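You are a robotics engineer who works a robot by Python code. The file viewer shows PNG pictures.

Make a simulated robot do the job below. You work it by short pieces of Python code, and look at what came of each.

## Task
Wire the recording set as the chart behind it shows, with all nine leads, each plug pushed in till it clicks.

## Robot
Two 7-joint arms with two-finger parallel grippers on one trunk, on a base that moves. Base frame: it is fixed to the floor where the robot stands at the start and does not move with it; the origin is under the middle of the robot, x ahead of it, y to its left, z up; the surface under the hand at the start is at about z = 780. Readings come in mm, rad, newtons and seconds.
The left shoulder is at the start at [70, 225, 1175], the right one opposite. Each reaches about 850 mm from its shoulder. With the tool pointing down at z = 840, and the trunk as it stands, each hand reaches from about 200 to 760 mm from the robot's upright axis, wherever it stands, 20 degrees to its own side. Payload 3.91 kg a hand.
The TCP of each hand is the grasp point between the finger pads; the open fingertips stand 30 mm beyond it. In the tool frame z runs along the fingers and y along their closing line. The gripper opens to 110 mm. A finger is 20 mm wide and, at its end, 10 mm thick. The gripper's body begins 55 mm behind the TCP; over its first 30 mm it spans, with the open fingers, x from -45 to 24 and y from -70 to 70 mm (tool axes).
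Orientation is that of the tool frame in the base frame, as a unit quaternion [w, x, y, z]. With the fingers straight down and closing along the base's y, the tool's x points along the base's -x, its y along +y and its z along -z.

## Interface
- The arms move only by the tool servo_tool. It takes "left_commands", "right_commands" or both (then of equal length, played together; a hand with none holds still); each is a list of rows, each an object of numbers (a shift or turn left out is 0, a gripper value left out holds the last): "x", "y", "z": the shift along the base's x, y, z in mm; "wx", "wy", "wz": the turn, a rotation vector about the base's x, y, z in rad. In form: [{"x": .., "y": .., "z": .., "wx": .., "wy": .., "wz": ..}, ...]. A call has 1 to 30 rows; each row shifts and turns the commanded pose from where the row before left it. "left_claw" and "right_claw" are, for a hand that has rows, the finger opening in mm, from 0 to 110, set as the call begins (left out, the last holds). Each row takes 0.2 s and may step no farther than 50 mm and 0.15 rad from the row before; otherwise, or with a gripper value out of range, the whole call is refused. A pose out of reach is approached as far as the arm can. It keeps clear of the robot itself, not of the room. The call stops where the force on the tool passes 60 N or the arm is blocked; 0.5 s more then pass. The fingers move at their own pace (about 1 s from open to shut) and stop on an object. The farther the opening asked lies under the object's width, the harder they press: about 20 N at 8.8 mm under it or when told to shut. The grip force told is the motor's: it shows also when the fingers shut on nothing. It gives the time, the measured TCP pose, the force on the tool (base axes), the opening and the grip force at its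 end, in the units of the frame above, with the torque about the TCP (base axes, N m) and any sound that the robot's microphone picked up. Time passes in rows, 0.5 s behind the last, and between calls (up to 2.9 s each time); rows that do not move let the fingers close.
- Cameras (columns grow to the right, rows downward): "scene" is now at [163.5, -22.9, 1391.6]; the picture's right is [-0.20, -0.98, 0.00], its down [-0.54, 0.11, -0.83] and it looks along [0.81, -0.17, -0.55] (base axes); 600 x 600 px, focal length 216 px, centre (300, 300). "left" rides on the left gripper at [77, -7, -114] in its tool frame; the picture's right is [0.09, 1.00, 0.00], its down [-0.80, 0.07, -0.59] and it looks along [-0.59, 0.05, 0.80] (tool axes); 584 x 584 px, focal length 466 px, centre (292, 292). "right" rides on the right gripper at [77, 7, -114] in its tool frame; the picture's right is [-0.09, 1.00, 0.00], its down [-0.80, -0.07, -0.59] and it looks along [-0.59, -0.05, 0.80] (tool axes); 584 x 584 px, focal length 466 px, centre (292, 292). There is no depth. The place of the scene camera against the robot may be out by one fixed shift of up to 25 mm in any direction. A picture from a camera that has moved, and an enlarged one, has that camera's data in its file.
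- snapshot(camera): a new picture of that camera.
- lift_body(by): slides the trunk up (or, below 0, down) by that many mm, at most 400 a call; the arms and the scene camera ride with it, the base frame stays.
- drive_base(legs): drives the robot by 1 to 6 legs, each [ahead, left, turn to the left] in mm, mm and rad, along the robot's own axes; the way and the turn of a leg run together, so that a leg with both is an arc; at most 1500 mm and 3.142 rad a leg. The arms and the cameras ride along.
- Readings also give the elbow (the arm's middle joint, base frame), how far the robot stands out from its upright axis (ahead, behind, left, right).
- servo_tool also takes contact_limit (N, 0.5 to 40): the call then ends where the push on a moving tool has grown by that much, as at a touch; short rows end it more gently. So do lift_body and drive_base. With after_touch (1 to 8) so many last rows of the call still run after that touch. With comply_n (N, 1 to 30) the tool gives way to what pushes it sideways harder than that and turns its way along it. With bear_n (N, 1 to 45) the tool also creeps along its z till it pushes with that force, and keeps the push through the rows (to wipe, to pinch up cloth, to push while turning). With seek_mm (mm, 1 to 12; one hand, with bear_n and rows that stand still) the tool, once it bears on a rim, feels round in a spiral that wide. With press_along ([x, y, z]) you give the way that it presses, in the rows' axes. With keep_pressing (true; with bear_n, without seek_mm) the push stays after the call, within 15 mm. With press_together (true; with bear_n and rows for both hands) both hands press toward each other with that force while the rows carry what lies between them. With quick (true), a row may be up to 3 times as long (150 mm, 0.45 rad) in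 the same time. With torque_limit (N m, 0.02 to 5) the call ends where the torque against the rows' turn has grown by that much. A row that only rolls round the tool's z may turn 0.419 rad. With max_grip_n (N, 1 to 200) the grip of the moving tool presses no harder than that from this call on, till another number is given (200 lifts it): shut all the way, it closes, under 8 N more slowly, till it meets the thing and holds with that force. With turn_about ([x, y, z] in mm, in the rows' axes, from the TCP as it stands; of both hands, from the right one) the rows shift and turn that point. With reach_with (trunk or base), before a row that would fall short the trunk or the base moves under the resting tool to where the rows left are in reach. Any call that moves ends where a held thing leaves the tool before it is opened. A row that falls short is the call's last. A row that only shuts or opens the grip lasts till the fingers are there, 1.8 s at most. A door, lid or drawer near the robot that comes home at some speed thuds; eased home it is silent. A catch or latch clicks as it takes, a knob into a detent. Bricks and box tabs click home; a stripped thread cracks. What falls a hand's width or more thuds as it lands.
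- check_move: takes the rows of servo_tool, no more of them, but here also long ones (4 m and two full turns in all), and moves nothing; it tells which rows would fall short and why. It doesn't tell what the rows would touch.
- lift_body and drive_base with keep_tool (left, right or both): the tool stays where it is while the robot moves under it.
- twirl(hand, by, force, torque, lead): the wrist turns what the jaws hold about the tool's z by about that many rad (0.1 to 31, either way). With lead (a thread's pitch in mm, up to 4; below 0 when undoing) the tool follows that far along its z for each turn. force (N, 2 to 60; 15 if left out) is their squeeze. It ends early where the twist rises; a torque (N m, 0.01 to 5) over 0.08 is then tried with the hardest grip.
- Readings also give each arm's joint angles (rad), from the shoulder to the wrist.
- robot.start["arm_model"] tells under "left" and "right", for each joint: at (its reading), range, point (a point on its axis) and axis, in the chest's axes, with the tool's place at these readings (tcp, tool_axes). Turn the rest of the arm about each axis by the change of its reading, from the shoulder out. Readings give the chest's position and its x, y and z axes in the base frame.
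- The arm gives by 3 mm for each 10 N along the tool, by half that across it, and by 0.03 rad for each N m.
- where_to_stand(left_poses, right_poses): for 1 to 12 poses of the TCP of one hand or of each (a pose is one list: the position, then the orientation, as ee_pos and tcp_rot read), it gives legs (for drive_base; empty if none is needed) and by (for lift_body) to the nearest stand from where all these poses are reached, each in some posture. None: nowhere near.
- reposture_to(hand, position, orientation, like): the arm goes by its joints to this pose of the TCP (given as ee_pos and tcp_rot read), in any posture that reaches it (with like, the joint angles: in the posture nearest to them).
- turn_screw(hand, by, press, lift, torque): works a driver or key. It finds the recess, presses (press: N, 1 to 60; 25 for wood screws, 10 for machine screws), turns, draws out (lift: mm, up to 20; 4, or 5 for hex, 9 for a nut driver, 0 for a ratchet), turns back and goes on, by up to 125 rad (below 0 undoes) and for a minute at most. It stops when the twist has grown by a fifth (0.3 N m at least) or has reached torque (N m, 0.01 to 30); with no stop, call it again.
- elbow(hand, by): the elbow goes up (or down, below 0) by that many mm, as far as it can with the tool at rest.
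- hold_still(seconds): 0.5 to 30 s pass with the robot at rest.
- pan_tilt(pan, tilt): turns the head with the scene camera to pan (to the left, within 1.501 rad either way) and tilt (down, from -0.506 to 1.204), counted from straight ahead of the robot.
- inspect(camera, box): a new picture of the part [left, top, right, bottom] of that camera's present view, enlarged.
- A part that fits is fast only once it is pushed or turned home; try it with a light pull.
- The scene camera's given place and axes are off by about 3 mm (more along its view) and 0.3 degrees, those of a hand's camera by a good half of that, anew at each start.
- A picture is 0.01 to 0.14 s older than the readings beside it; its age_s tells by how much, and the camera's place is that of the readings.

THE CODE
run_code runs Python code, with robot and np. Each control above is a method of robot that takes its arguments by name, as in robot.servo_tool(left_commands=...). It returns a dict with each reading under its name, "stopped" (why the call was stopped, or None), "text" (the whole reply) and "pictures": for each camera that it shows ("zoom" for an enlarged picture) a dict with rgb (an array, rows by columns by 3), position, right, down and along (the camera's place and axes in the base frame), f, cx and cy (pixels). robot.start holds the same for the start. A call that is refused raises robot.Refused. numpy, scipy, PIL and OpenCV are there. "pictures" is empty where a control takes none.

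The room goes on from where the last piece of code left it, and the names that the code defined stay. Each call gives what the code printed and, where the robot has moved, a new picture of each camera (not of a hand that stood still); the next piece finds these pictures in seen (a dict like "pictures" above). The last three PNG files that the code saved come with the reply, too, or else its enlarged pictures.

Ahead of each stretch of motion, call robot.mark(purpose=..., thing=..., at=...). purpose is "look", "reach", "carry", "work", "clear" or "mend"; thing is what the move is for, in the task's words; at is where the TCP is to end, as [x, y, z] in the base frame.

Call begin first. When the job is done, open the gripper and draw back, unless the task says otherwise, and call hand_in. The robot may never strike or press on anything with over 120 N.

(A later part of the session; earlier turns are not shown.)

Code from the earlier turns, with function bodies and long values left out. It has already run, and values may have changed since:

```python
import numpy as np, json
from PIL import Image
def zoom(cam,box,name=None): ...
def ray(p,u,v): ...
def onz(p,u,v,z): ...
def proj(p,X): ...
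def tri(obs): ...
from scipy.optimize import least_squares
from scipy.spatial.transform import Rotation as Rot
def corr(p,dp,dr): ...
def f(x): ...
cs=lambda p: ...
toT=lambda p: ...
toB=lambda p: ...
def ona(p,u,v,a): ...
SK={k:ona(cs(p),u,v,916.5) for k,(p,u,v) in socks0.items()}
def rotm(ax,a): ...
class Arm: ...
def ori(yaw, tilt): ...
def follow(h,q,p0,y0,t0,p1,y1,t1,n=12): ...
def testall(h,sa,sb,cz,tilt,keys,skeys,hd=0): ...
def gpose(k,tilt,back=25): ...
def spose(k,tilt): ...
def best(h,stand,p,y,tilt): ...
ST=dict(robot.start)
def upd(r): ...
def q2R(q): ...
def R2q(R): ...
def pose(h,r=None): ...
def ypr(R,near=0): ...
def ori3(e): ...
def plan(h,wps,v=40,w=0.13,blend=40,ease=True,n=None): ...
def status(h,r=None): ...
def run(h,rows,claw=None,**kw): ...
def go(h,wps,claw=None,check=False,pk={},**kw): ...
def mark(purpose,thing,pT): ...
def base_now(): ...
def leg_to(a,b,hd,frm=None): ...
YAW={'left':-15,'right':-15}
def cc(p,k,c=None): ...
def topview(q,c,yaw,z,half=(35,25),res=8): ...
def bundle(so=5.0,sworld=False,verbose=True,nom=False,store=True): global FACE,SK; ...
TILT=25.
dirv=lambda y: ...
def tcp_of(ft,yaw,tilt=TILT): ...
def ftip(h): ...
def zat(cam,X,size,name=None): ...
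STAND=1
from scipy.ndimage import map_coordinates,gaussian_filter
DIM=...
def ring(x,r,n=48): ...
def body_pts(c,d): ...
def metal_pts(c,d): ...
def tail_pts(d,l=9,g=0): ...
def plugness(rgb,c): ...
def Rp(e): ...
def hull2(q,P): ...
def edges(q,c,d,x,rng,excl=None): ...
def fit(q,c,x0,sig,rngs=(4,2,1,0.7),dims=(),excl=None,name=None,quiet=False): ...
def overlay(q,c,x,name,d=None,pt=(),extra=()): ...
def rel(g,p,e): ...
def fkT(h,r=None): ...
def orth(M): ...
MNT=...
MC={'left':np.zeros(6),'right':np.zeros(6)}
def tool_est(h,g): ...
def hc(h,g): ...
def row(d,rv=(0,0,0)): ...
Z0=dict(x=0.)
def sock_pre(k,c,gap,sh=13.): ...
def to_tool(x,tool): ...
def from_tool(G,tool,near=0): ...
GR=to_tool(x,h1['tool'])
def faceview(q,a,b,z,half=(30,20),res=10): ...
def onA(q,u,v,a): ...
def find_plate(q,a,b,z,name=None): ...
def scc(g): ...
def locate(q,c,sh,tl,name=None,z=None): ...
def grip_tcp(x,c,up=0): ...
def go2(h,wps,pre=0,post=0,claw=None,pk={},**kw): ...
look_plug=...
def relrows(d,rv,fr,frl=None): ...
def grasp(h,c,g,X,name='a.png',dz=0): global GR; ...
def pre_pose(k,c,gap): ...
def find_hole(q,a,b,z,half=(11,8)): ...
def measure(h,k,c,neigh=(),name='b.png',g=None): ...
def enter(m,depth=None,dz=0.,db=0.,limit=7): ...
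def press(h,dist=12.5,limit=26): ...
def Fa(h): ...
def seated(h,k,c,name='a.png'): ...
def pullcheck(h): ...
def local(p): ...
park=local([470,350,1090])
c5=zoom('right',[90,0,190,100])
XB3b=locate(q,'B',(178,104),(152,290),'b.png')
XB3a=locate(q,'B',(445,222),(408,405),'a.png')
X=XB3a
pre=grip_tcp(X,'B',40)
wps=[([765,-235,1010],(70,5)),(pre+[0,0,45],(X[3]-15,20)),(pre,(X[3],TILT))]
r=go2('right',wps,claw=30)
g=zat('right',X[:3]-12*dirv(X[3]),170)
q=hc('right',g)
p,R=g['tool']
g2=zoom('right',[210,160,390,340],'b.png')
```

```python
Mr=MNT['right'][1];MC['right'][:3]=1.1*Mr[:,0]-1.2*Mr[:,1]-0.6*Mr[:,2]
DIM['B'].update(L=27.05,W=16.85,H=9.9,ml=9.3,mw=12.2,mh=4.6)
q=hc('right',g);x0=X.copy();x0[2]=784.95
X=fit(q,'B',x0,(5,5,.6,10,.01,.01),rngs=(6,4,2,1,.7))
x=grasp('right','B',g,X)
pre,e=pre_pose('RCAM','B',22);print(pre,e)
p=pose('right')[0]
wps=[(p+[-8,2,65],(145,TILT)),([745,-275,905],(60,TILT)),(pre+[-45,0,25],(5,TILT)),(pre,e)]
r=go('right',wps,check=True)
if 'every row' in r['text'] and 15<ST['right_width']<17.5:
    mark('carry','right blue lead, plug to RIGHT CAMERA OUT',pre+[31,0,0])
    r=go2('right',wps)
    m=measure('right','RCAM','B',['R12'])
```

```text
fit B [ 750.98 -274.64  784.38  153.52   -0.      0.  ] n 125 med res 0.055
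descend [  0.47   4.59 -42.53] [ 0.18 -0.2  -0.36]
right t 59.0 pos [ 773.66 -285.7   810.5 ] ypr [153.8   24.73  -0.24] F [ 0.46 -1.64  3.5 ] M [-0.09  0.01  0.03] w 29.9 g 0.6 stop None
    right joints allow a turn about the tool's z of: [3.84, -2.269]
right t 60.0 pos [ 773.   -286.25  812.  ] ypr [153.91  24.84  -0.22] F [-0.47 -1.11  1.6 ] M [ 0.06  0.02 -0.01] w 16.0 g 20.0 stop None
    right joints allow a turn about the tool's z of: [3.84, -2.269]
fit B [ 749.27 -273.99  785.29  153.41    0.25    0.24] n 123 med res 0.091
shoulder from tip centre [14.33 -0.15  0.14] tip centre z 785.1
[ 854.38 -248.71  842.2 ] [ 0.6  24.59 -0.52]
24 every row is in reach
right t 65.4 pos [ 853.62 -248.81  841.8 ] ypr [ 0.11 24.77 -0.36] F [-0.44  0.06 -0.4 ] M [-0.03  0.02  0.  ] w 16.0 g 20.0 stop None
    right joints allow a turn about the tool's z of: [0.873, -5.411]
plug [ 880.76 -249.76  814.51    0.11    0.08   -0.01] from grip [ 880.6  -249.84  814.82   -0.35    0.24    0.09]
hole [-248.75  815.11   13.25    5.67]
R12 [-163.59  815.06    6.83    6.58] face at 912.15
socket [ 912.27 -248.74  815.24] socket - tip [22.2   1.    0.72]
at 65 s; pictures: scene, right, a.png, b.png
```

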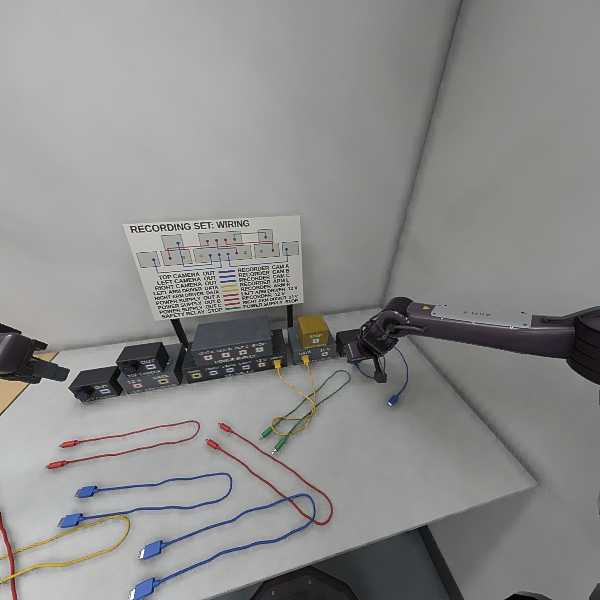

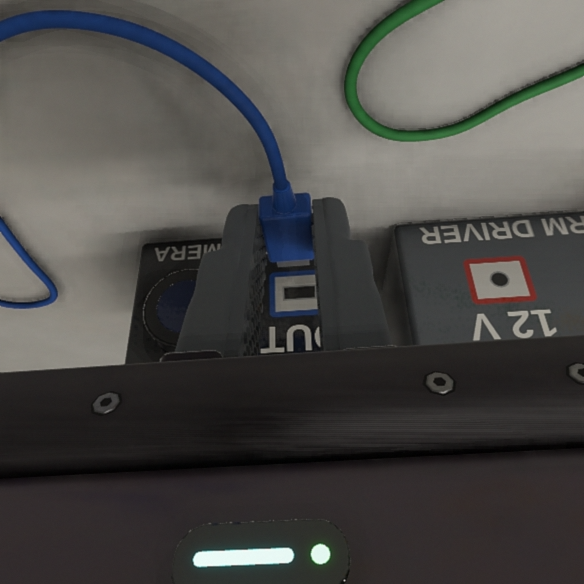

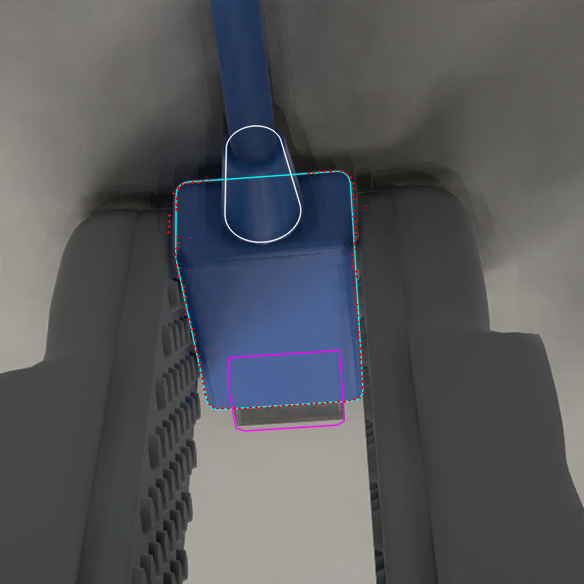

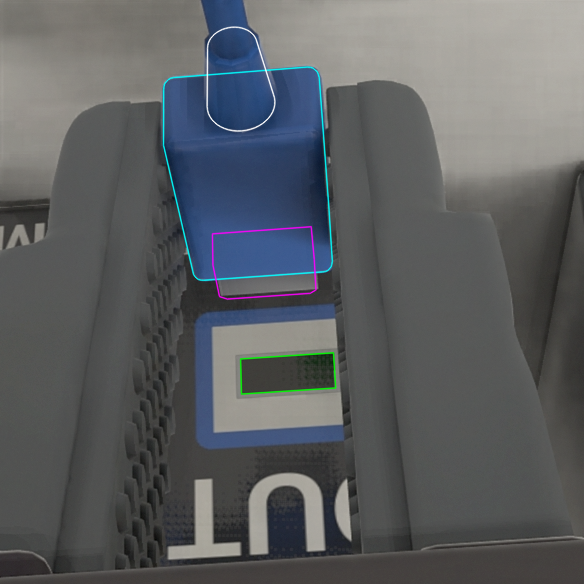

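```python
def insert(m,thing,**kw):
    h=m['h'];mark('work',thing,m['g']['tool'][0]+m['S']-m['x'][:3])
    r=enter(m,**kw)
    if not r['stopped']:
        r=press(h)
        if 'heard' in r['text']: r=pullcheck(h)
    return seated(h,m['k'],m['c'])
DIM['B'].update(ml=9.)
x=insert(m,'right blue lead, plug into RIGHT CAMERA OUT')
c3=zoom('scene',[330,320,440,430],'b.png')
```

```text
right t 67.7 pos [ 880.52 -247.74  842.5 ] ypr [ 0.27 24.42 -0.45] F [-2.21 -0.02 -1.4 ] M [ 0.02  0.12 -0.02] w 16.0 g 20.3 stop None
    right joints allow a turn about the tool's z of: [0.873, -5.411]
right t 69.5 pos [ 888.97 -248.97  842.2 ] ypr [ 0.18 24.06 -0.49] F [-13.24  -0.83   1.  ] M [-0.03  0.27 -0.05] w 16.0 g 20.0 stop None
    right joints allow a turn about the tool's z of: [1.047, -5.411] | heard: snap
back 7.2
right t 70.6 pos [ 889.01 -249.06  842.2 ] ypr [ 0.59 24.22 -0.79] F [ 1.16 -2.14 -2.7 ] M [-0.05  0.02 -0.1 ] w 16.0 g 20.0 stop None
    right joints allow a turn about the tool's z of: [0.873, -5.411]
fit B [ 915.31 -249.51  814.26   -0.19   -2.2    -1.17] n 123 med res 0.091
at 71 s; pictures: scene, right, a.png, b.png
```

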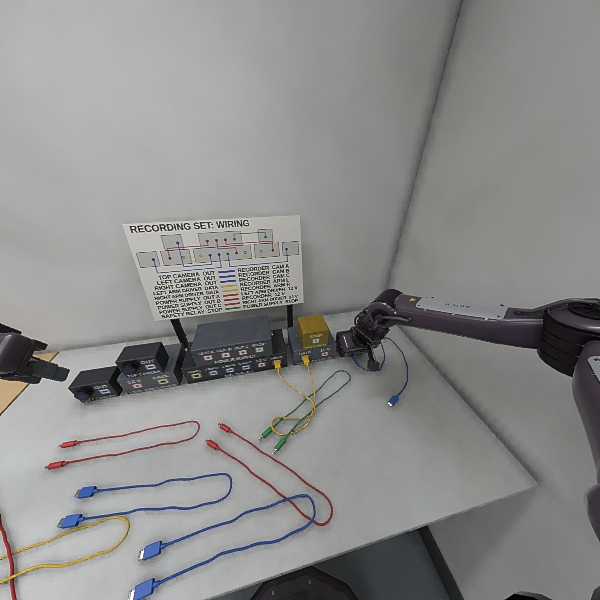

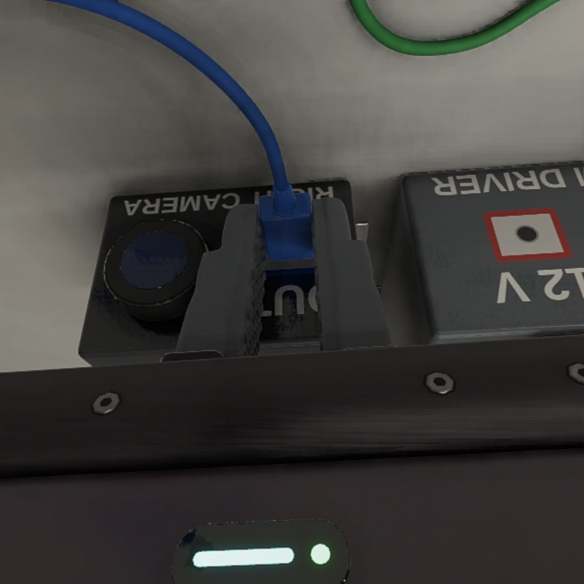

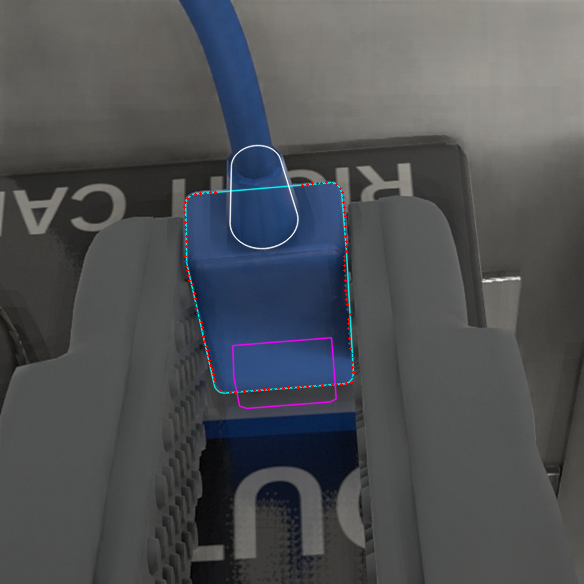

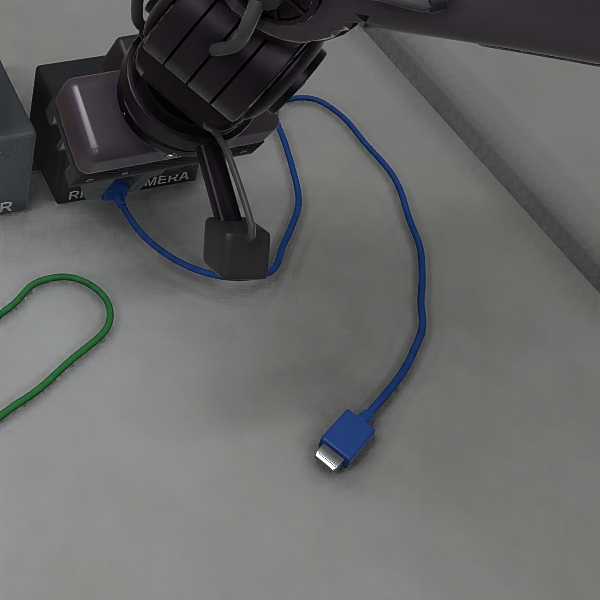

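```python
def pullcheck(h):
    d=0.44*max(-Fa(h),0)+2.0;print('back',round(d,1))
    return run(h,[row([-d*f,0,0.9*f],[0,0.013*f,0]) for f in(.4,.4,.2)]+[Z0]*2)
def release_and_reach(h,X,c,thing,via,open1=25,claw=30,old='plug',up=40):
    p=pose(h)[0];pre=grip_tcp(X,c,up)
    wps=[(p+[-28,0,50],(0,TILT))]+via+[(pre,(X[3],TILT))]
    r=go(h,wps,check=True)
    if 'every row' not in r['text']:return None,X
    mark('clear',old,wps[0][0]);run(h,[Z0],claw=open1)
    mark('reach',thing,grip_tcp(X,c))
    rows,Z=plan(h,wps)
    if claw>open1+2.9:
        r=upd(robot.servo_tool(**{h+'_commands':rows[:3]}));rows=rows[3:]
        r=run(h,rows,claw=claw)
    else: r=run(h,rows)
    YAW[h]=ypr(pose(h)[1],Z[-1][3])[0]
    return look_plug(h,c,X)
X=locate(scc(c3),'B',(334,456),(376,405),'b.png')
pre=grip_tcp(X,'B',40)
g,X=release_and_reach('right',X,'B','right blue lead, second plug',[([775,-275,915],(60,TILT)),(pre+[8,-8,30],(X[3]-15,TILT))],open1=26,claw=26,old='right blue lead, first plug')
```

```text
fit B [ 720.77 -307.73  784.95  118.68    0.     -0.  ] n 124 med res 1.058
20 every row is in reach
right t 72.3 pos [ 886.47 -248.77  843.1 ] ypr [ 0.35 24.36 -0.24] F [ 0.48 -0.15  0.3 ] M [-0.03  0.01  0.  ] w 26.0 g 0.1 stop None
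    right joints allow a turn about the tool's z of: [0.873, -5.411]
right t 76.7 pos [ 733.67 -330.36  852.  ] ypr [118.63  25.25  -0.02] F [-0.38  0.19  0.9 ] M [ 0.   -0.03  0.  ] w 26.0 g 0.0 stop None
    right joints allow a turn about the tool's z of: [3.316, -2.793]
fit B [ 721.21 -304.86  784.99  117.35   -0.     -0.  ] n 124 med res 0.047
at 77 s; pictures: scene, right, b.png, a.png
```

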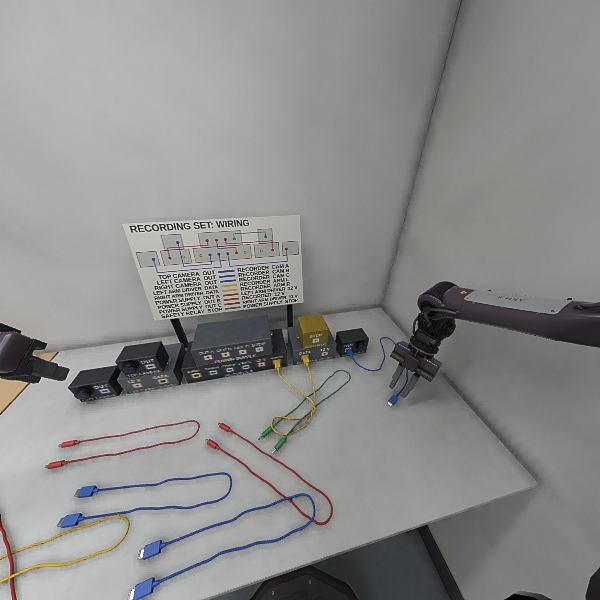

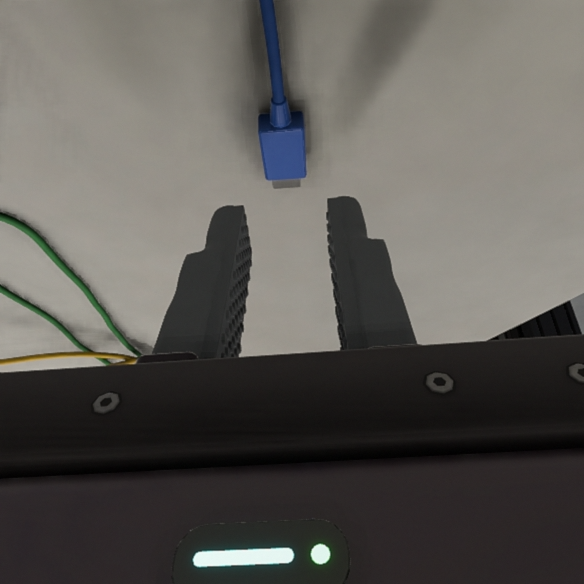

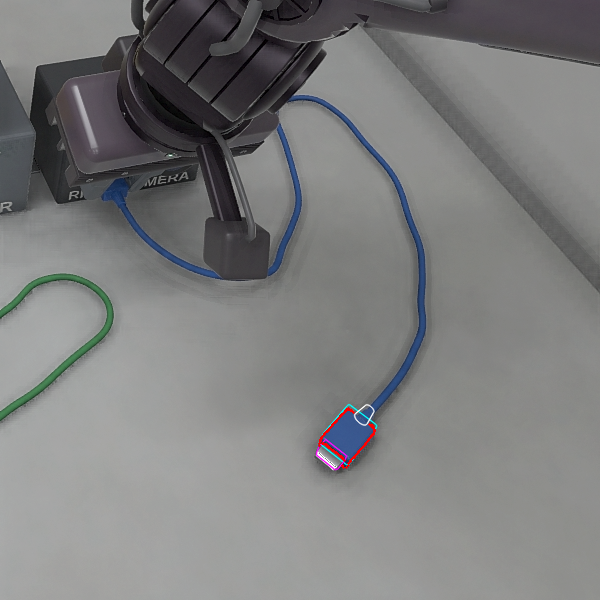

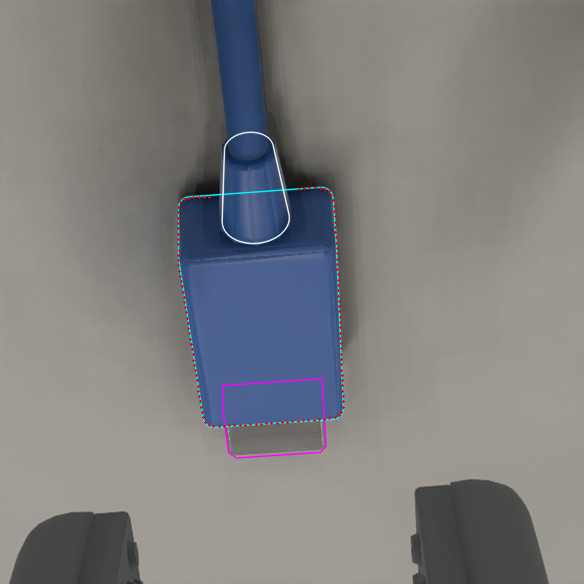

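```python
x=grasp('right','B',g,X)
pre,e=pre_pose('CAMC','B',22);print(pre,e)
p=pose('right')[0]
wps=[(p+[0,10,70],(112,TILT)),([750,-150,945],(75,TILT)),([775,60,935],(25,TILT)),(pre+[-35,0,28],(3,TILT)),(pre,e)]
r=go('right',wps,check=True)
if 'every row' in r['text'] and 15<ST['right_width']<17.5:
    mark('carry','right blue lead, plug to RECORDER CAM C',pre+[31,0,0])
    r=go2('right',wps)
    m=measure('right','CAMC','B',['CAMA'])
```

```text
descend [ -0.44   1.81 -39.9 ] [-0.3  -0.08 -1.36]
right t 78.1 pos [ 733.75 -328.43  812.3 ] ypr [117.16  24.73   0.18] F [-0.82 -0.7   0.2 ] M [-0.   -0.02  0.  ] w 26.2 g 0.0 stop None
    right joints allow a turn about the tool's z of: [3.316, -2.967]
right t 79.0 pos [ 733.62 -328.37  812.5 ] ypr [117.23  24.55  -0.15] F [ 0.01 -0.63 -0.3 ] M [ 0.01 -0.03  0.02] w 16.1 g 20.4 stop None
    right joints allow a turn about the tool's z of: [3.316, -2.967]
fit B [ 721.83 -303.7   785.52  117.41    0.42    0.86] n 123 med res 0.085
shoulder from tip centre [15.17 -0.17  0.12] tip centre z 785.4
[854.05 101.71 842.35] [ 0.27 24.16 -1.13]
20 every row is in reach
right t 83.5 pos [853.52 102.5  841.3 ] ypr [ 0.45 24.43 -1.32] F [ 0.   0.  -0.2] M [-0.03  0.01 -0.03] w 16.1 g 20.2 stop None
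    right joints allow a turn about the tool's z of: [2.967, -6.283]
plug [880.84 102.48 813.76  -0.29   0.13  -1.53] from grip [880.83 102.59 813.92   0.16   0.26  -0.17]
hole [100.9  815.61  13.33   5.58]
CAMA [200.79 815.65  13.33   5.67] face at 912.7
socket [912.65 100.89 815.53] socket - tip [22.81 -1.54  1.75]
at 83 s; pictures: scene, right, a.png, b.png
```

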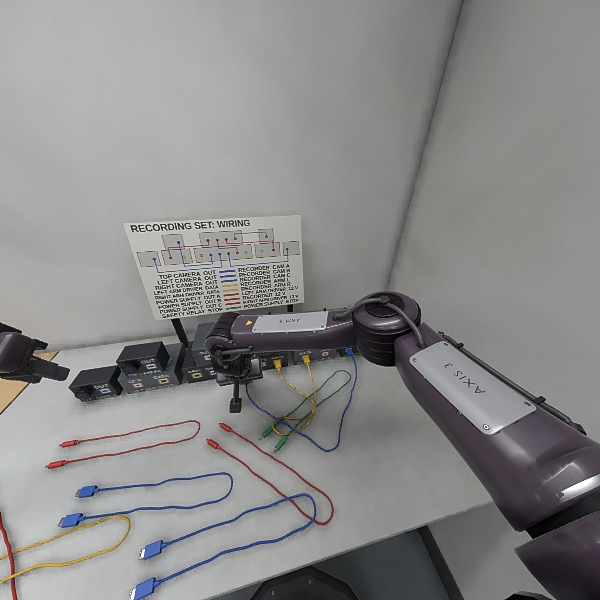

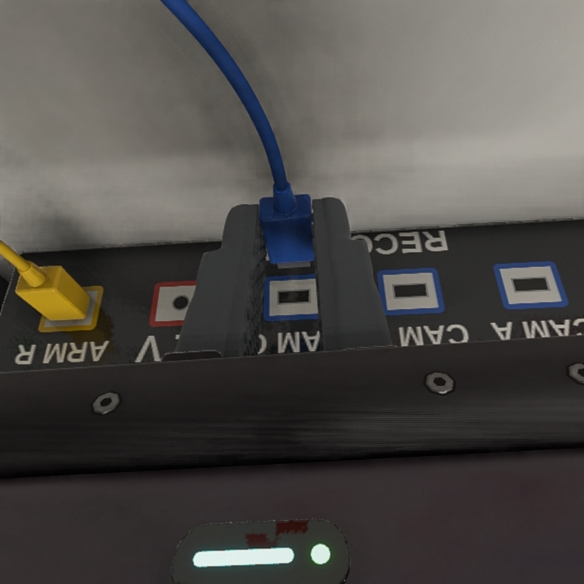

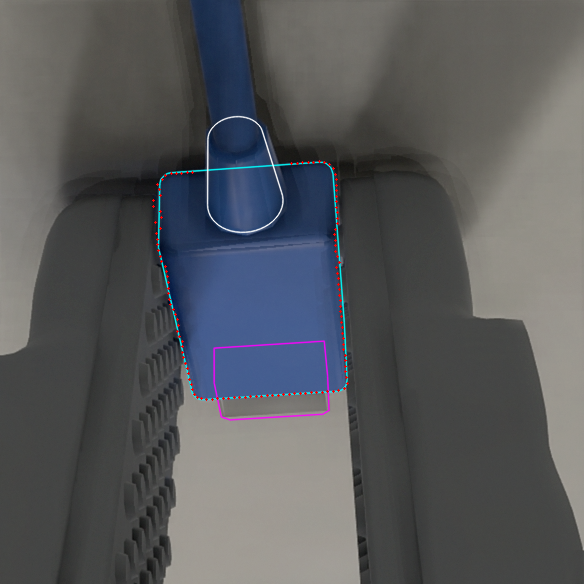

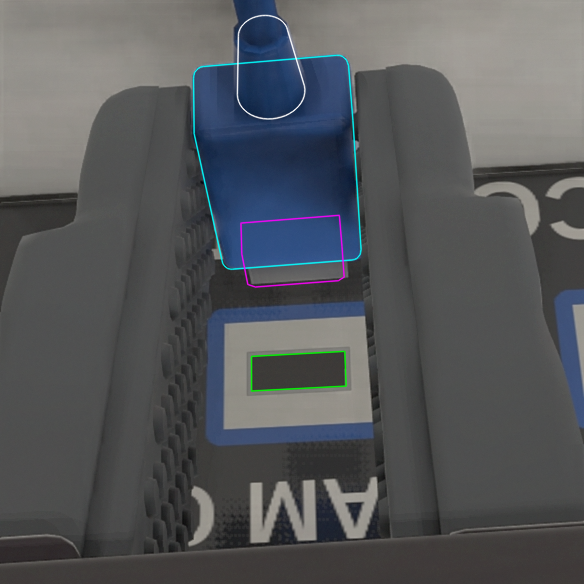

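```python
m['x0'][5]=-1.2
x=insert(m,'right blue lead, plug into RECORDER CAM C')
c3=zoom('scene',[180,370,380,570],'b.png')
```

```text
right t 85.2 pos [879.9  101.38 843.9 ] ypr [ 0.07 24.1   0.02] F [-3.25 -0.37 -1.  ] M [0.   0.09 0.03] w 16.1 g 19.9 stop None
    right joints allow a turn about the tool's z of: [2.793, -6.109]
right t 87.2 pos [888.73 100.6  840.7 ] ypr [ 0.26 23.96  0.19] F [-11.52  -2.47  -0.4 ] M [-0.08  0.32 -0.07] w 16.1 g 20.1 stop None
    right joints allow a turn about the tool's z of: [2.618, -6.109] | heard: snap
back 7.1
right t 88.3 pos [888.82 100.63 840.8 ] ypr [ 0.05 23.97  0.12] F [ 1.71  0.27 -6.  ] M [-0.02  0.11 -0.03] w 16.1 g 19.7 stop None
    right joints allow a turn about the tool's z of: [2.618, -6.109]
fit B [916.94 100.49 812.75   0.07  -2.23   0.63] n 123 med res 0.058
at 88 s; pictures: scene, right, a.png, b.png
```

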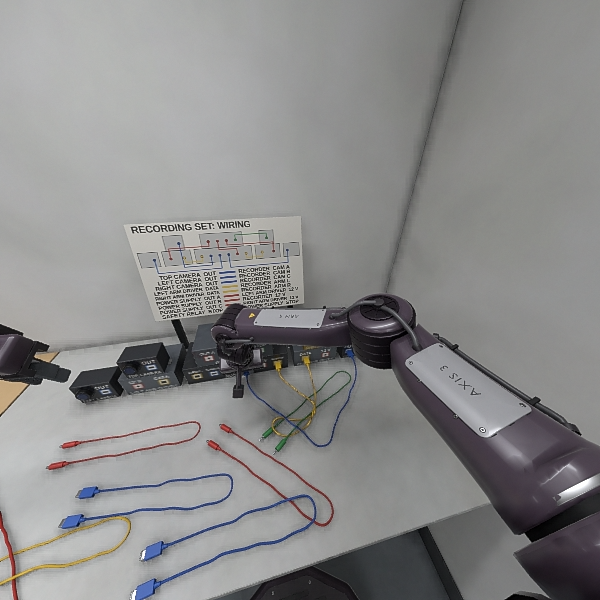

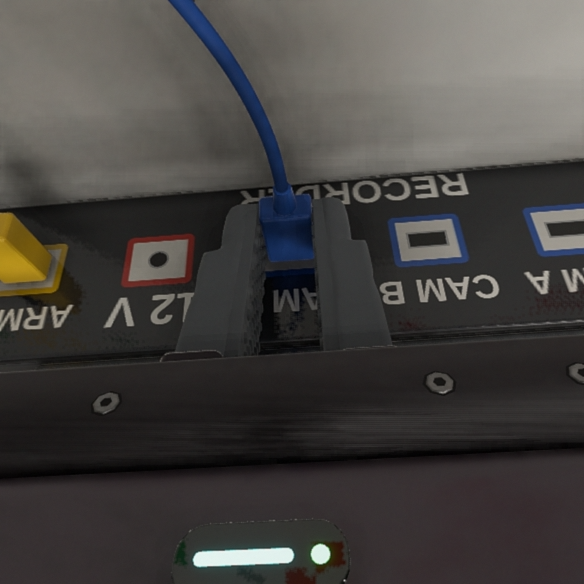

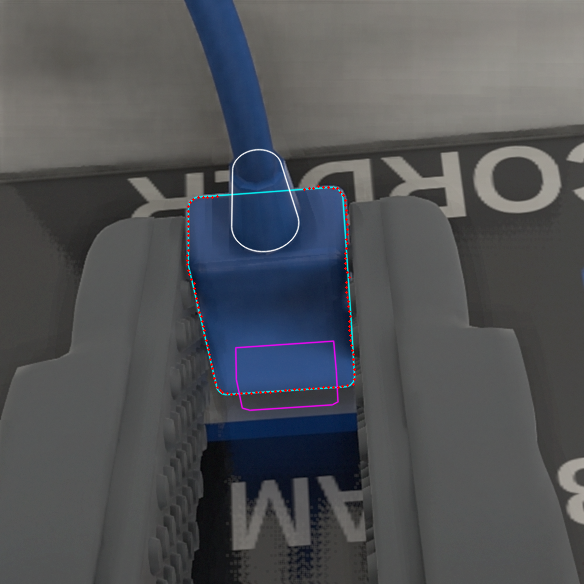

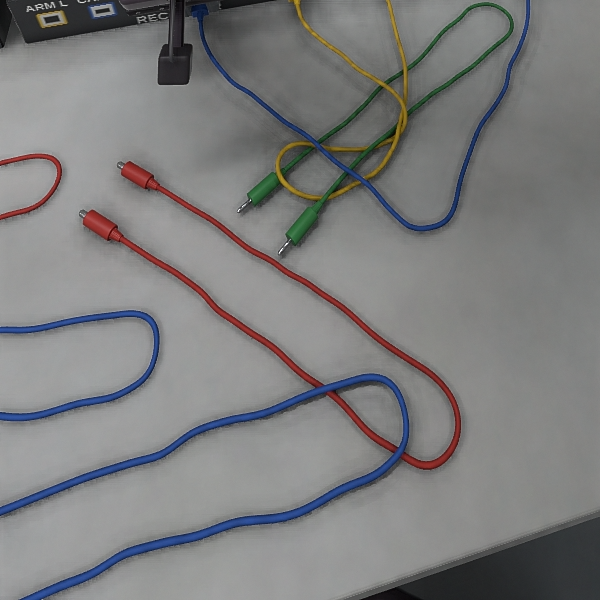

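```python
DIM['R'].update(L=27.05,W=12.4,H=12.4)
X=locate(scc(c3),'R',(125,167),(159,187),'b.png')
pre=grip_tcp(X,'R',40)
g,X=release_and_reach('right',X,'R','middle red lead, first plug',[(pre+[15,-15,50],(X[3]-20,TILT))],open1=26,claw=26,old='right blue lead, second plug')
x=fit(hc('right',g),'R',X,(5,5,.6,10,.01,.01),rngs=(2,1,.7),dims=('L','W'))
```

```text
fit R [758.91 171.05 786.2   51.42  -0.     0.  ] n 121 med res 0.66
11 every row is in reach
right t 90.6 pos [888.89  99.81 840.8 ] ypr [ 0.19 24.1  -0.01] F [-0.13  0.69  0.4 ] M [-0.02 -0.05  0.01] w 26.3 g 0.0 stop None
    right joints allow a turn about the tool's z of: [2.618, -6.109]
right t 93.2 pos [739.46 151.91 855.8 ] ypr [51.24 25.19  0.16] F [ 0.26 -0.76  0.1 ] M [-0.02 -0.01 -0.03] w 26.3 g 0.0 stop None
    right joints allow a turn about the tool's z of: [1.396, -5.585]
fit R [759.85 170.8  785.72  51.86   0.     0.  ] n 121 med res 0.084
fit R [759.95 170.93 785.73  51.83   0.     0.    27.51  12.19] n 120 med res 0.012
at 93 s; pictures: scene, right, b.png, a.png
```

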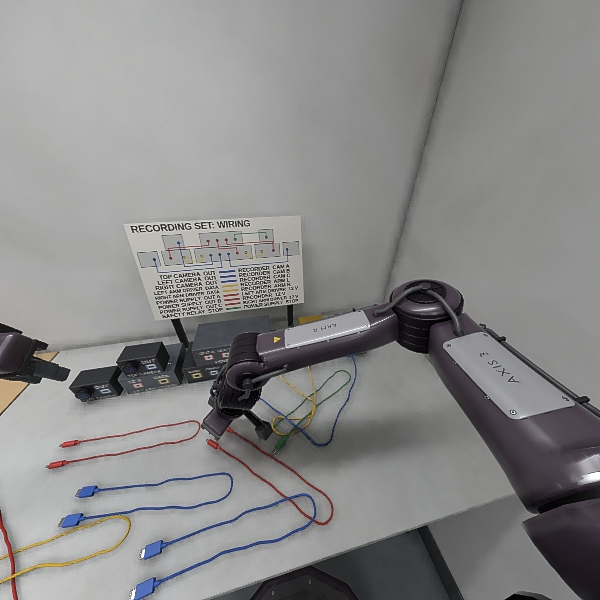

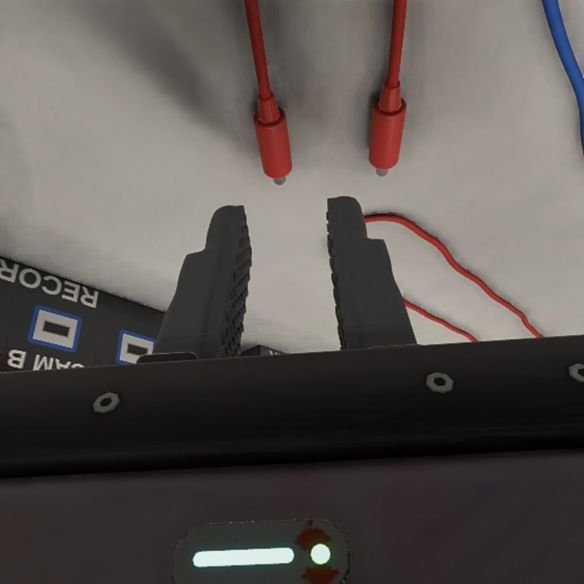

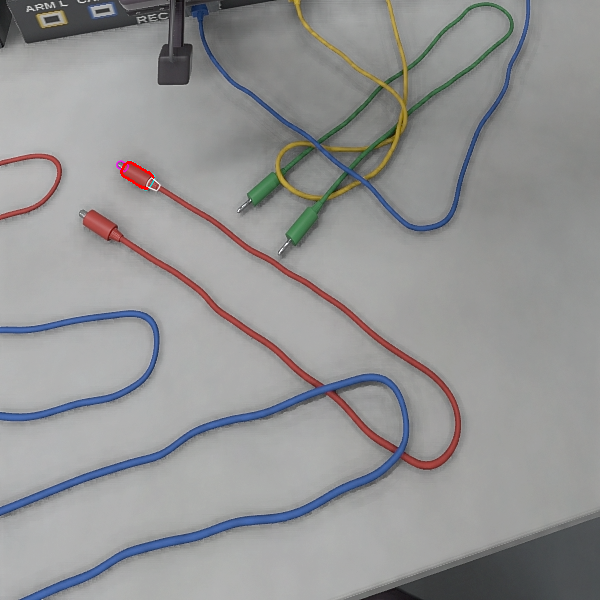

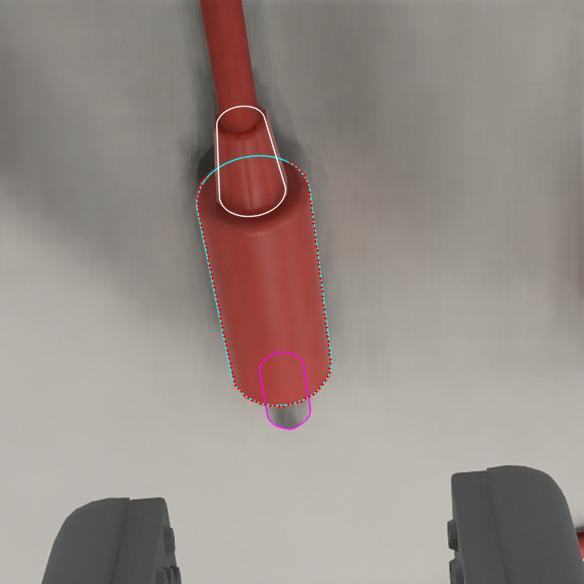

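```python
DIM['R'].update(L=27.4,W=12.15,H=12.15)
x0=X.copy();x0[2]=786.07
X=fit(hc('right',g),'R',x0,(5,5,.6,10,.01,.01),rngs=(2,1,.7))
x=grasp('right','R',g,X,dz=-0.2)
pre,e=pre_pose('R12','R',22);print(pre,e)
p=pose('right')[0]
wps=[(p+[-8,-10,80],(48,TILT)),([740,20,975],(20,TILT)),([790,-140,935],(-3,TILT)),(pre+[-25,0,28],(-2,TILT)),(pre,e)]
r=go('right',wps,check=True)
if 'every row' in r['text'] and 9<ST['right_width']<13:
    mark('carry','middle red lead, plug to RIGHT ARM DRIVER 12 V',pre+[31,0,0])
    r=go2('right',wps)
    m=measure('right','R12','R',[])
```

```text
fit R [759.65 170.61 786.15  51.83   0.     0.  ] n 120 med res 0.014
descend [  4.54  -1.39 -43.76] [-0.22 -0.01  0.56]
right t 94.3 pos [745.52 149.02 811.7 ] ypr [51.59 25.06  0.11] F [-1.03 -1.3   1.  ] M [0.01 0.01 0.  ] w 25.9 g 0.1 stop None
    right joints allow a turn about the tool's z of: [2.094, -5.585]
right t 95.3 pos [745.4  148.77 811.8 ] ypr [51.58 24.95  0.15] F [ 0.1  -1.23  1.8 ] M [-0.03 -0.02  0.01] w 11.3 g 19.7 stop None
    right joints allow a turn about the tool's z of: [2.094, -5.585]
fit R [762.47 170.84 786.79  52.03   2.8    0.  ] n 119 med res 0.224
shoulder from tip centre [15.21 -0.26  2.14] tip centre z 784.7
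[ 854.36 -163.68  841.38] [-0.32 22.23  0.  ]
16 every row is in reach
right t 99.7 pos [ 853.47 -164.41  842.9 ] ypr [-0.24 22.3   0.14] F [-0.35  0.41 -0.3 ] M [ 0.    0.02 -0.01] w 11.3 g 19.9 stop None
    right joints allow a turn about the tool's z of: [0.698, -5.585]
plug [ 880.31 -163.77  815.75    0.32    0.29    0.03] from grip [ 880.13 -163.9   815.78    0.13    0.08    0.03]
hole None
Traceback (most recent call last):
  File "code48", line 13, in <module>
    m=measure('right','R12','R',[])
  File "code36", line 20, in measure
    a=SK[k][0];H=find_hole(q,a,*SK[k][1:]);print('hole',H);S=np.array([a,H[0],H[1]]);est=[(a,1.0)]
                                                                         ~^^^
TypeError: 'NoneType' object is not subscriptable
at 100 s; pictures: scene, right, a.png
```

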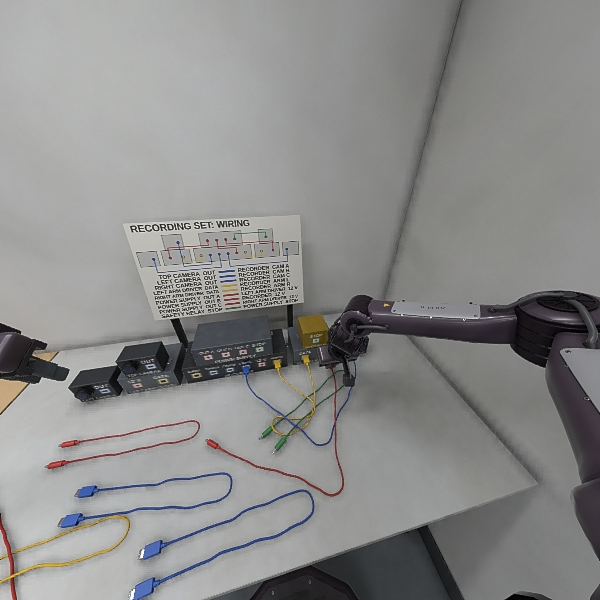

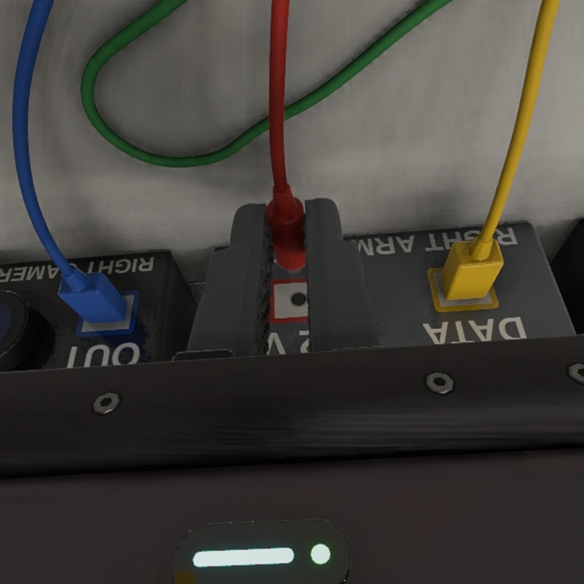

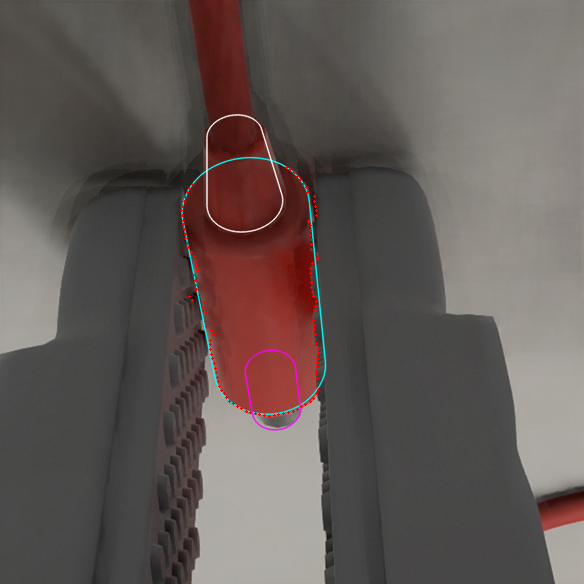

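```python
GR0=(ori(X[3],TILT).T@(X[:3]-grip_tcp(X,'R',-0.2)),ori(X[3],TILT).T@Rp(X[3:6]))
k1=zoom('right',[225,175,365,315]);q=hc('right',k1);x0=from_tool(GR0,k1['tool']);print(x0)
ex=lambda P: (-24.5<P[0]<-1.5) or (P[1]>3.5 and P[0]>-10)
x=fit(q,'R',x0,[1.5,.7,1,1,.5,.01],rngs=(2,1,.7),excl=ex,name='a.png')
overlay(q,'R',from_tool(GR,k1['tool']),'b.png')
im=faceview(q,*SK['R12'],(18,15),16);Image.fromarray((255*(im/255.)**.7).astype(np.uint8)).save('c.png')
```

```text
[ 878.38 -163.73  814.91   -0.19   -2.7     0.07]
fit R [ 878.91 -163.75  816.38   -0.02   -2.47    0.07] n 48 med res 0.083
at 100 s; pictures: a.png, b.png, c.png
```

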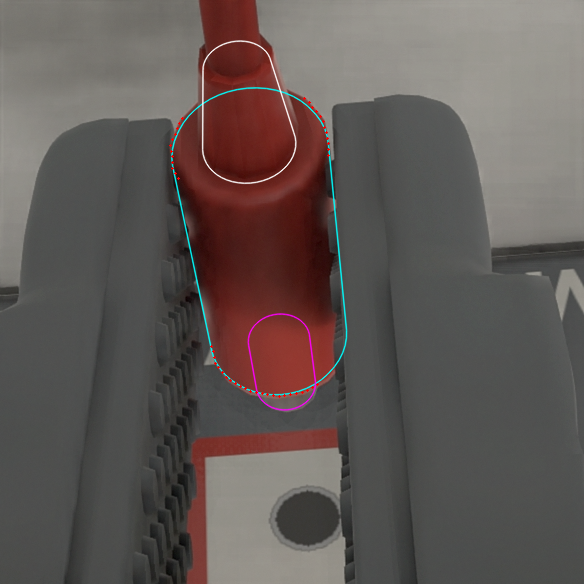

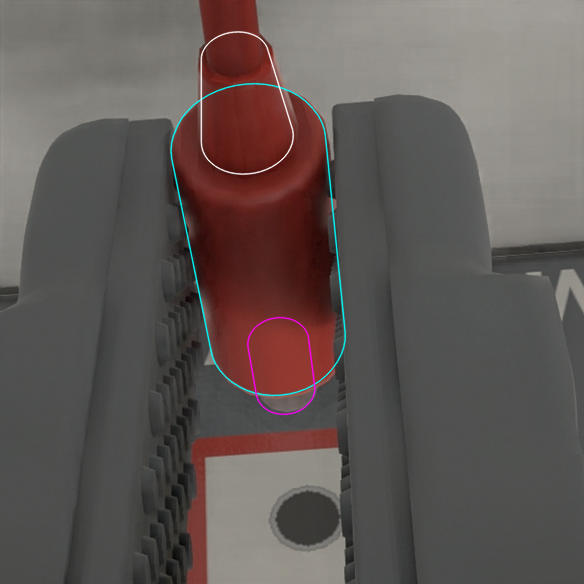

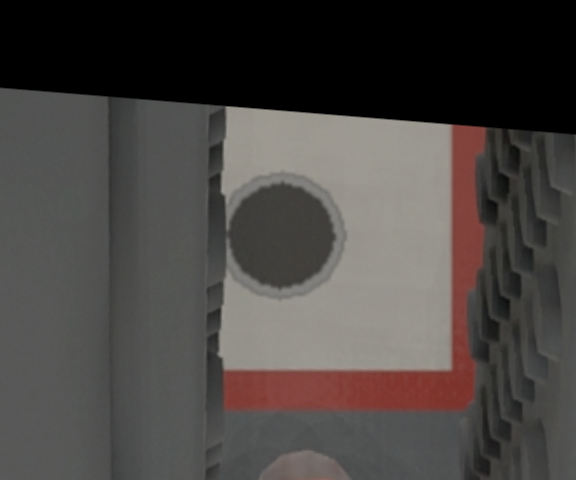

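```python
def find_round(q,a,b,z,rad,side=1):
    res=16;im=faceview(q,a,b,z,(9,9),res).astype(float).mean(2);g=gaussian_filter(im,1.0)
    an=np.radians(np.arange(-110,111,10));an=an if side>0 else np.pi-an;cs_,sn=np.cos(an),np.sin(an);bestv=-1e9
    for cx in range(64,225,2):
        for cy in range(64,225,2):
            f=lambda r:g[np.clip((cy+r*res*sn).astype(int),0,287),np.clip((cx+r*res*cs_).astype(int),0,287)]
            v=np.sort(f(rad+1.1)-f(rad-.35))[:18].mean()
            if v>bestv:bestv,c=v,np.array([cx,cy],float)
    for it in range(3):
        P=[]
        for c1_,s1 in zip(cs_,sn):
            t=np.arange(rad-1.3,rad+1.6,1/32);val=map_coordinates(g,[c[1]+t*res*s1,c[0]+t*res*c1_],order=1)
            lo,hi=val[:12].mean(),val[-12:].mean();j=np.argmax(val>lo+.3*(hi-lo));P.append(c+t[j]*res*np.array([c1_,s1]))
        P=np.array(P);s=least_squares(lambda y:np.linalg.norm(P-y[:2],axis=1)-y[2],[*c,rad*res],loss='soft_l1');c=s.x[:2]
    return np.array([b-((c[0]+.5)/res-9),z-((c[1]+.5)/res-9),2*s.x[2]/res,2*s.x[2]/res])
_fh=find_hole
KIND={k:('G' if 'STOP' in k else 'R' if k in('L12','R12','REC12','OUTA','OUTB','OUTC') else 'Y' if k in('LDATA','RDATA','ARML','ARMR') else 'B') for k in SK}
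def hole(q,k,a,b,z,h='right'):
    if KIND[k] in'RG':return find_round(q,a,b,z,3.3 if KIND[k]=='R' else 2.3,1 if h=='right' else -1)
    return _fh(q,a,b,z)
def exr(h):
    s=1 if h=='right' else -1
    return lambda P:(-24.5<P[0]<-1.5) or (s*P[1]>3.5 and P[0]>-10)
def hfit(h,q,c,x0,name=None,sp=1.):
    if c in'RG':return fit(q,c,x0,[1.5,.7,1,1,sp,.01],rngs=(2.5,2,1,.7),excl=exr(h),name=name,quiet=True)
    return fit(q,c,x0,[1.2,1,1,1,1.5,.3],rngs=(2.5,2,1,.7),name=name,quiet=True)
def measure(h,k,c,neigh=(),name='b.png',g=None):
    g=g or zat(h,SK[k]-[22,0,0],175);q=hc(h,g);x0=from_tool(GR,g['tool'])
    x=hfit(h,q,c,x0);print('plug',x,'from grip',x0)
    a=SK[k][0];H=hole(q,k,a,*SK[k][1:],h);print('hole',H);S=np.array([a,H[0],H[1]]);est=[(a,1.0)]
    for nb in neigh:
        gn=zat(h,SK[nb],110);gn['tool']=g['tool'];qn=hc(h,gn);Hn=hole(qn,nb,a,*(SK[nb]+S-SK[k])[1:],h)
        if Hn is None:print(nb,'not found');continue
        sp=SK[nb][1]-SK[k][1];an=q['position'][0]+(a-q['position'][0])*sp/(Hn[0]-H[0])
        print(nb,Hn,'face at',round(an,2))
        if abs(an-a)<4:est.append((an,60/abs(sp)))
    w=np.array([1/s**2 for _,s in est]);a2=(w*[v for v,_ in est]).sum()/w.sum()
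    S=q['position']+(S-q['position'])*(a2-q['position'][0])/(a-q['position'][0])
    tip=x[:3]+Rp(x[3:6])@[DIM[c]['ml'],0,0];print('socket',S,'socket - tip',S-tip)
    an=np.linspace(0,2*np.pi,24)
    ex_=np.stack([0*an,np.cos(an),np.sin(an)],1)*H[2]/2 if c in'RG' else np.array([[0,i*H[2]/2,j*H[3]/2] for i,j in((-1,-1),(1,-1),(1,1),(-1,1))])
    overlay(q,c,x,name,extra=[S+ex_])
    return dict(g=g,x=x,x0=x0,S=S,c=c,k=k,h=h)
def grasp(h,c,g,X,name='a.png',dz=0):
    global GR
    p,R=g['tool'];d=grip_tcp(X,c,dz)-p;rv=Rot.from_matrix(ori(X[3],TILT)@R.T).as_rotvec()
    print('descend',d,np.degrees(rv))
    r=run(h,relrows(d,rv,[.2,.36,.28,.12,.04],[.4,.4,.2,0,0]))
    if r['stopped']:return None
    r=run(h,[Z0]*2,claw=0)
    if r[h+'_finger_force']<18: r=run(h,[Z0]*2)
    g=zat(h,X[:3]-10*dirv(X[3]),150);q=hc(h,g);p,R=g['tool']
    Rg=ori(X[3],TILT);x0=from_tool((Rg.T@(X[:3]-grip_tcp(X,c,dz)),Rg.T@Rp([X[3],0,0])),g['tool'],X[3])
    x=hfit(h,q,c,x0,name,sp=.5);print('in grip',x,'expected',x0)
    print('shoulder from tip centre',(x[:3]-p-30*R[:,2])@Rp([x[3],0,0]),'tip centre z',round((p+30*R[:,2])[2],1))
    GR=to_tool(x,g['tool']);return x
def seated(h,k,c,name='a.png'):
    g=zat(h,SK[k]-[10,0,0],190);q=hc(h,g);x=hfit(h,q,c,from_tool(GR,g['tool']),name);print('seated',x);return x
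GR=to_tool(x,k1['tool'])
m=measure('right','R12','R',[],g=k1)
if abs(m['S'][1]+163.56)<.4 and abs(m['S'][2]-815.28)<.4:
    x=insert(m,'middle red lead, plug into RIGHT ARM DRIVER 12 V',dz=-0.2)
    c3=zoom('scene',[235,375,335,475],'c.png')
```

```text
plug [ 878.42 -163.65  816.83    0.16   -1.75    0.07] from grip [ 878.91 -163.75  816.38   -0.02   -2.47    0.07]
hole [-163.6   815.27    6.51    6.51]
socket [ 912.5  -163.6   815.27] socket - tip [24.59  0.03 -1.27]
right t 101.7 pos [ 881.1 -163.3  838.7] ypr [-0.39 24.14 -0.12] F [-4.94 -2.54  3.2 ] M [-0.03  0.01 -0.07] w 11.3 g 19.8 stop None
    right joints allow a turn about the tool's z of: [0.698, -5.585]
right t 103.6 pos [ 888.24 -162.86  838.3 ] ypr [-0.12 24.02 -0.19] F [-17.24  -3.37   6.5 ] M [-0.08  0.34 -0.1 ] w 11.3 g 19.8 stop None
    right joints allow a turn about the tool's z of: [0.873, -5.585] | heard: snap
back 9.6
right t 104.7 pos [ 887.89 -162.77  838.1 ] ypr [-0.45 24.59  0.09] F [ 1.28 -1.89 -1.4 ] M [-0.07  0.03 -0.09] w 11.3 g 20.6 stop None
    right joints allow a turn about the tool's z of: [0.698, -5.585]
seated [ 913.59 -163.09  813.94   -0.6     0.64   -0.01]
at 105 s; pictures: scene, right, b.png, a.png, c.png
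```

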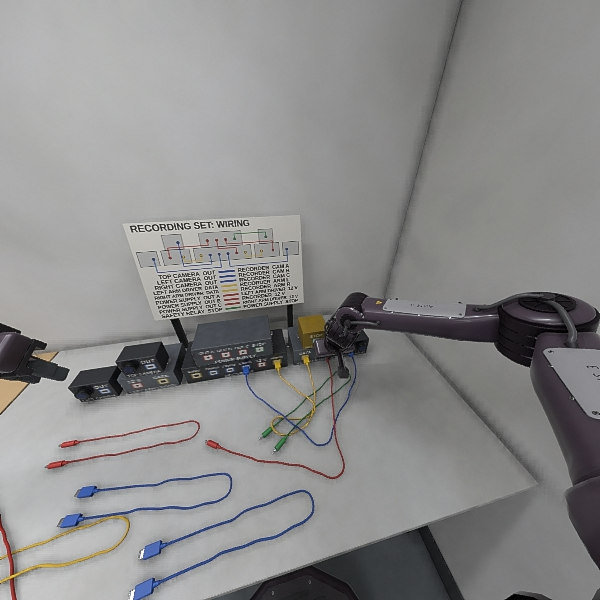

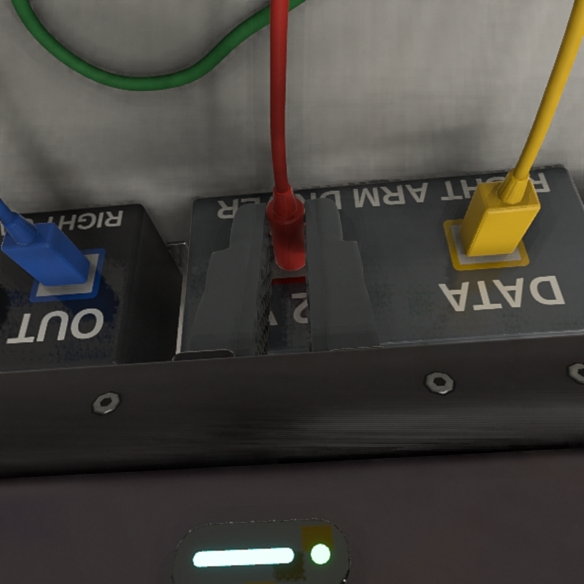

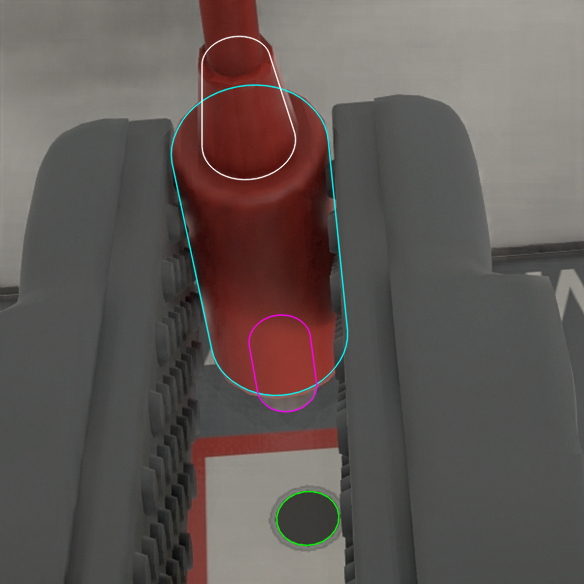

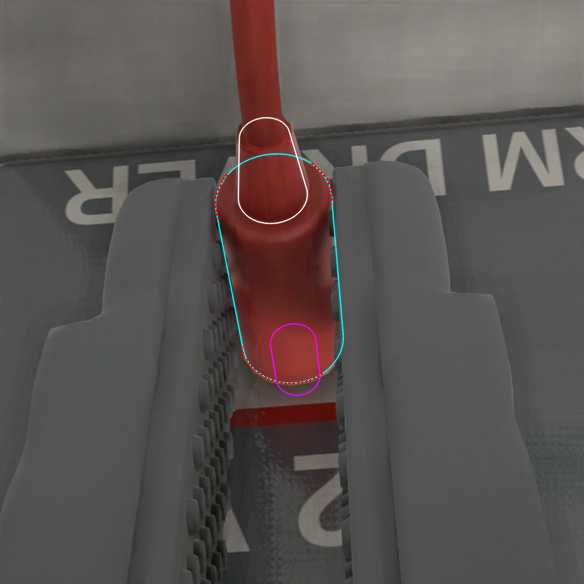

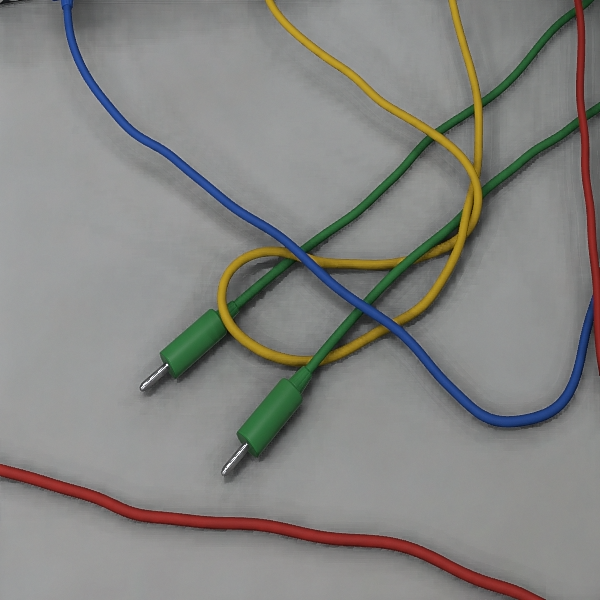

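```python
DIM['G'].update(L=27.4,W=12.15,H=12.15)
X=locate(scc(c3),'G',(247,443),(311,367),'b.png')
pre=grip_tcp(X,'G',40)
g,X=release_and_reach('right',X,'G','green lead, first plug',[([770,-120,935],(35,TILT)),(pre+[15,-20,45],(X[3]-15,TILT))],open1=24,claw=24,old='middle red lead, first plug')
x=fit(hc('right',g),'G',X,(5,5,.6,10,3,.01),rngs=(2,1,.7),dims=('L','W'))
```

```text
fit G [672.11  35.23 786.07 127.62   0.     0.  ] n 125 med res 0.285
21 every row is in reach
right t 105.5 pos [ 886.86 -163.44  839.4 ] ypr [-0.45 24.59  0.09] F [0.15 0.79 0.3 ] M [-0.02  0.02  0.  ] w 24.3 g 0.1 stop None
    right joints allow a turn about the tool's z of: [0.698, -5.585]
right t 110.1 pos [686.23  15.94 851.7 ] ypr [127.89  24.93   0.05] F [0.73 0.04 0.1 ] M [-0.03 -0.03  0.01] w 24.3 g 0.1 stop None
    right joints allow a turn about the tool's z of: [2.443, -3.84]
fit G [674.09  36.06 785.94 127.63   0.     0.  ] n 120 med res 0.035
fit G [674.02  36.16 785.94 127.66   0.37   0.    27.61  12.06] n 121 med res 0.025
at 110 s; pictures: scene, right, b.png, a.png
```

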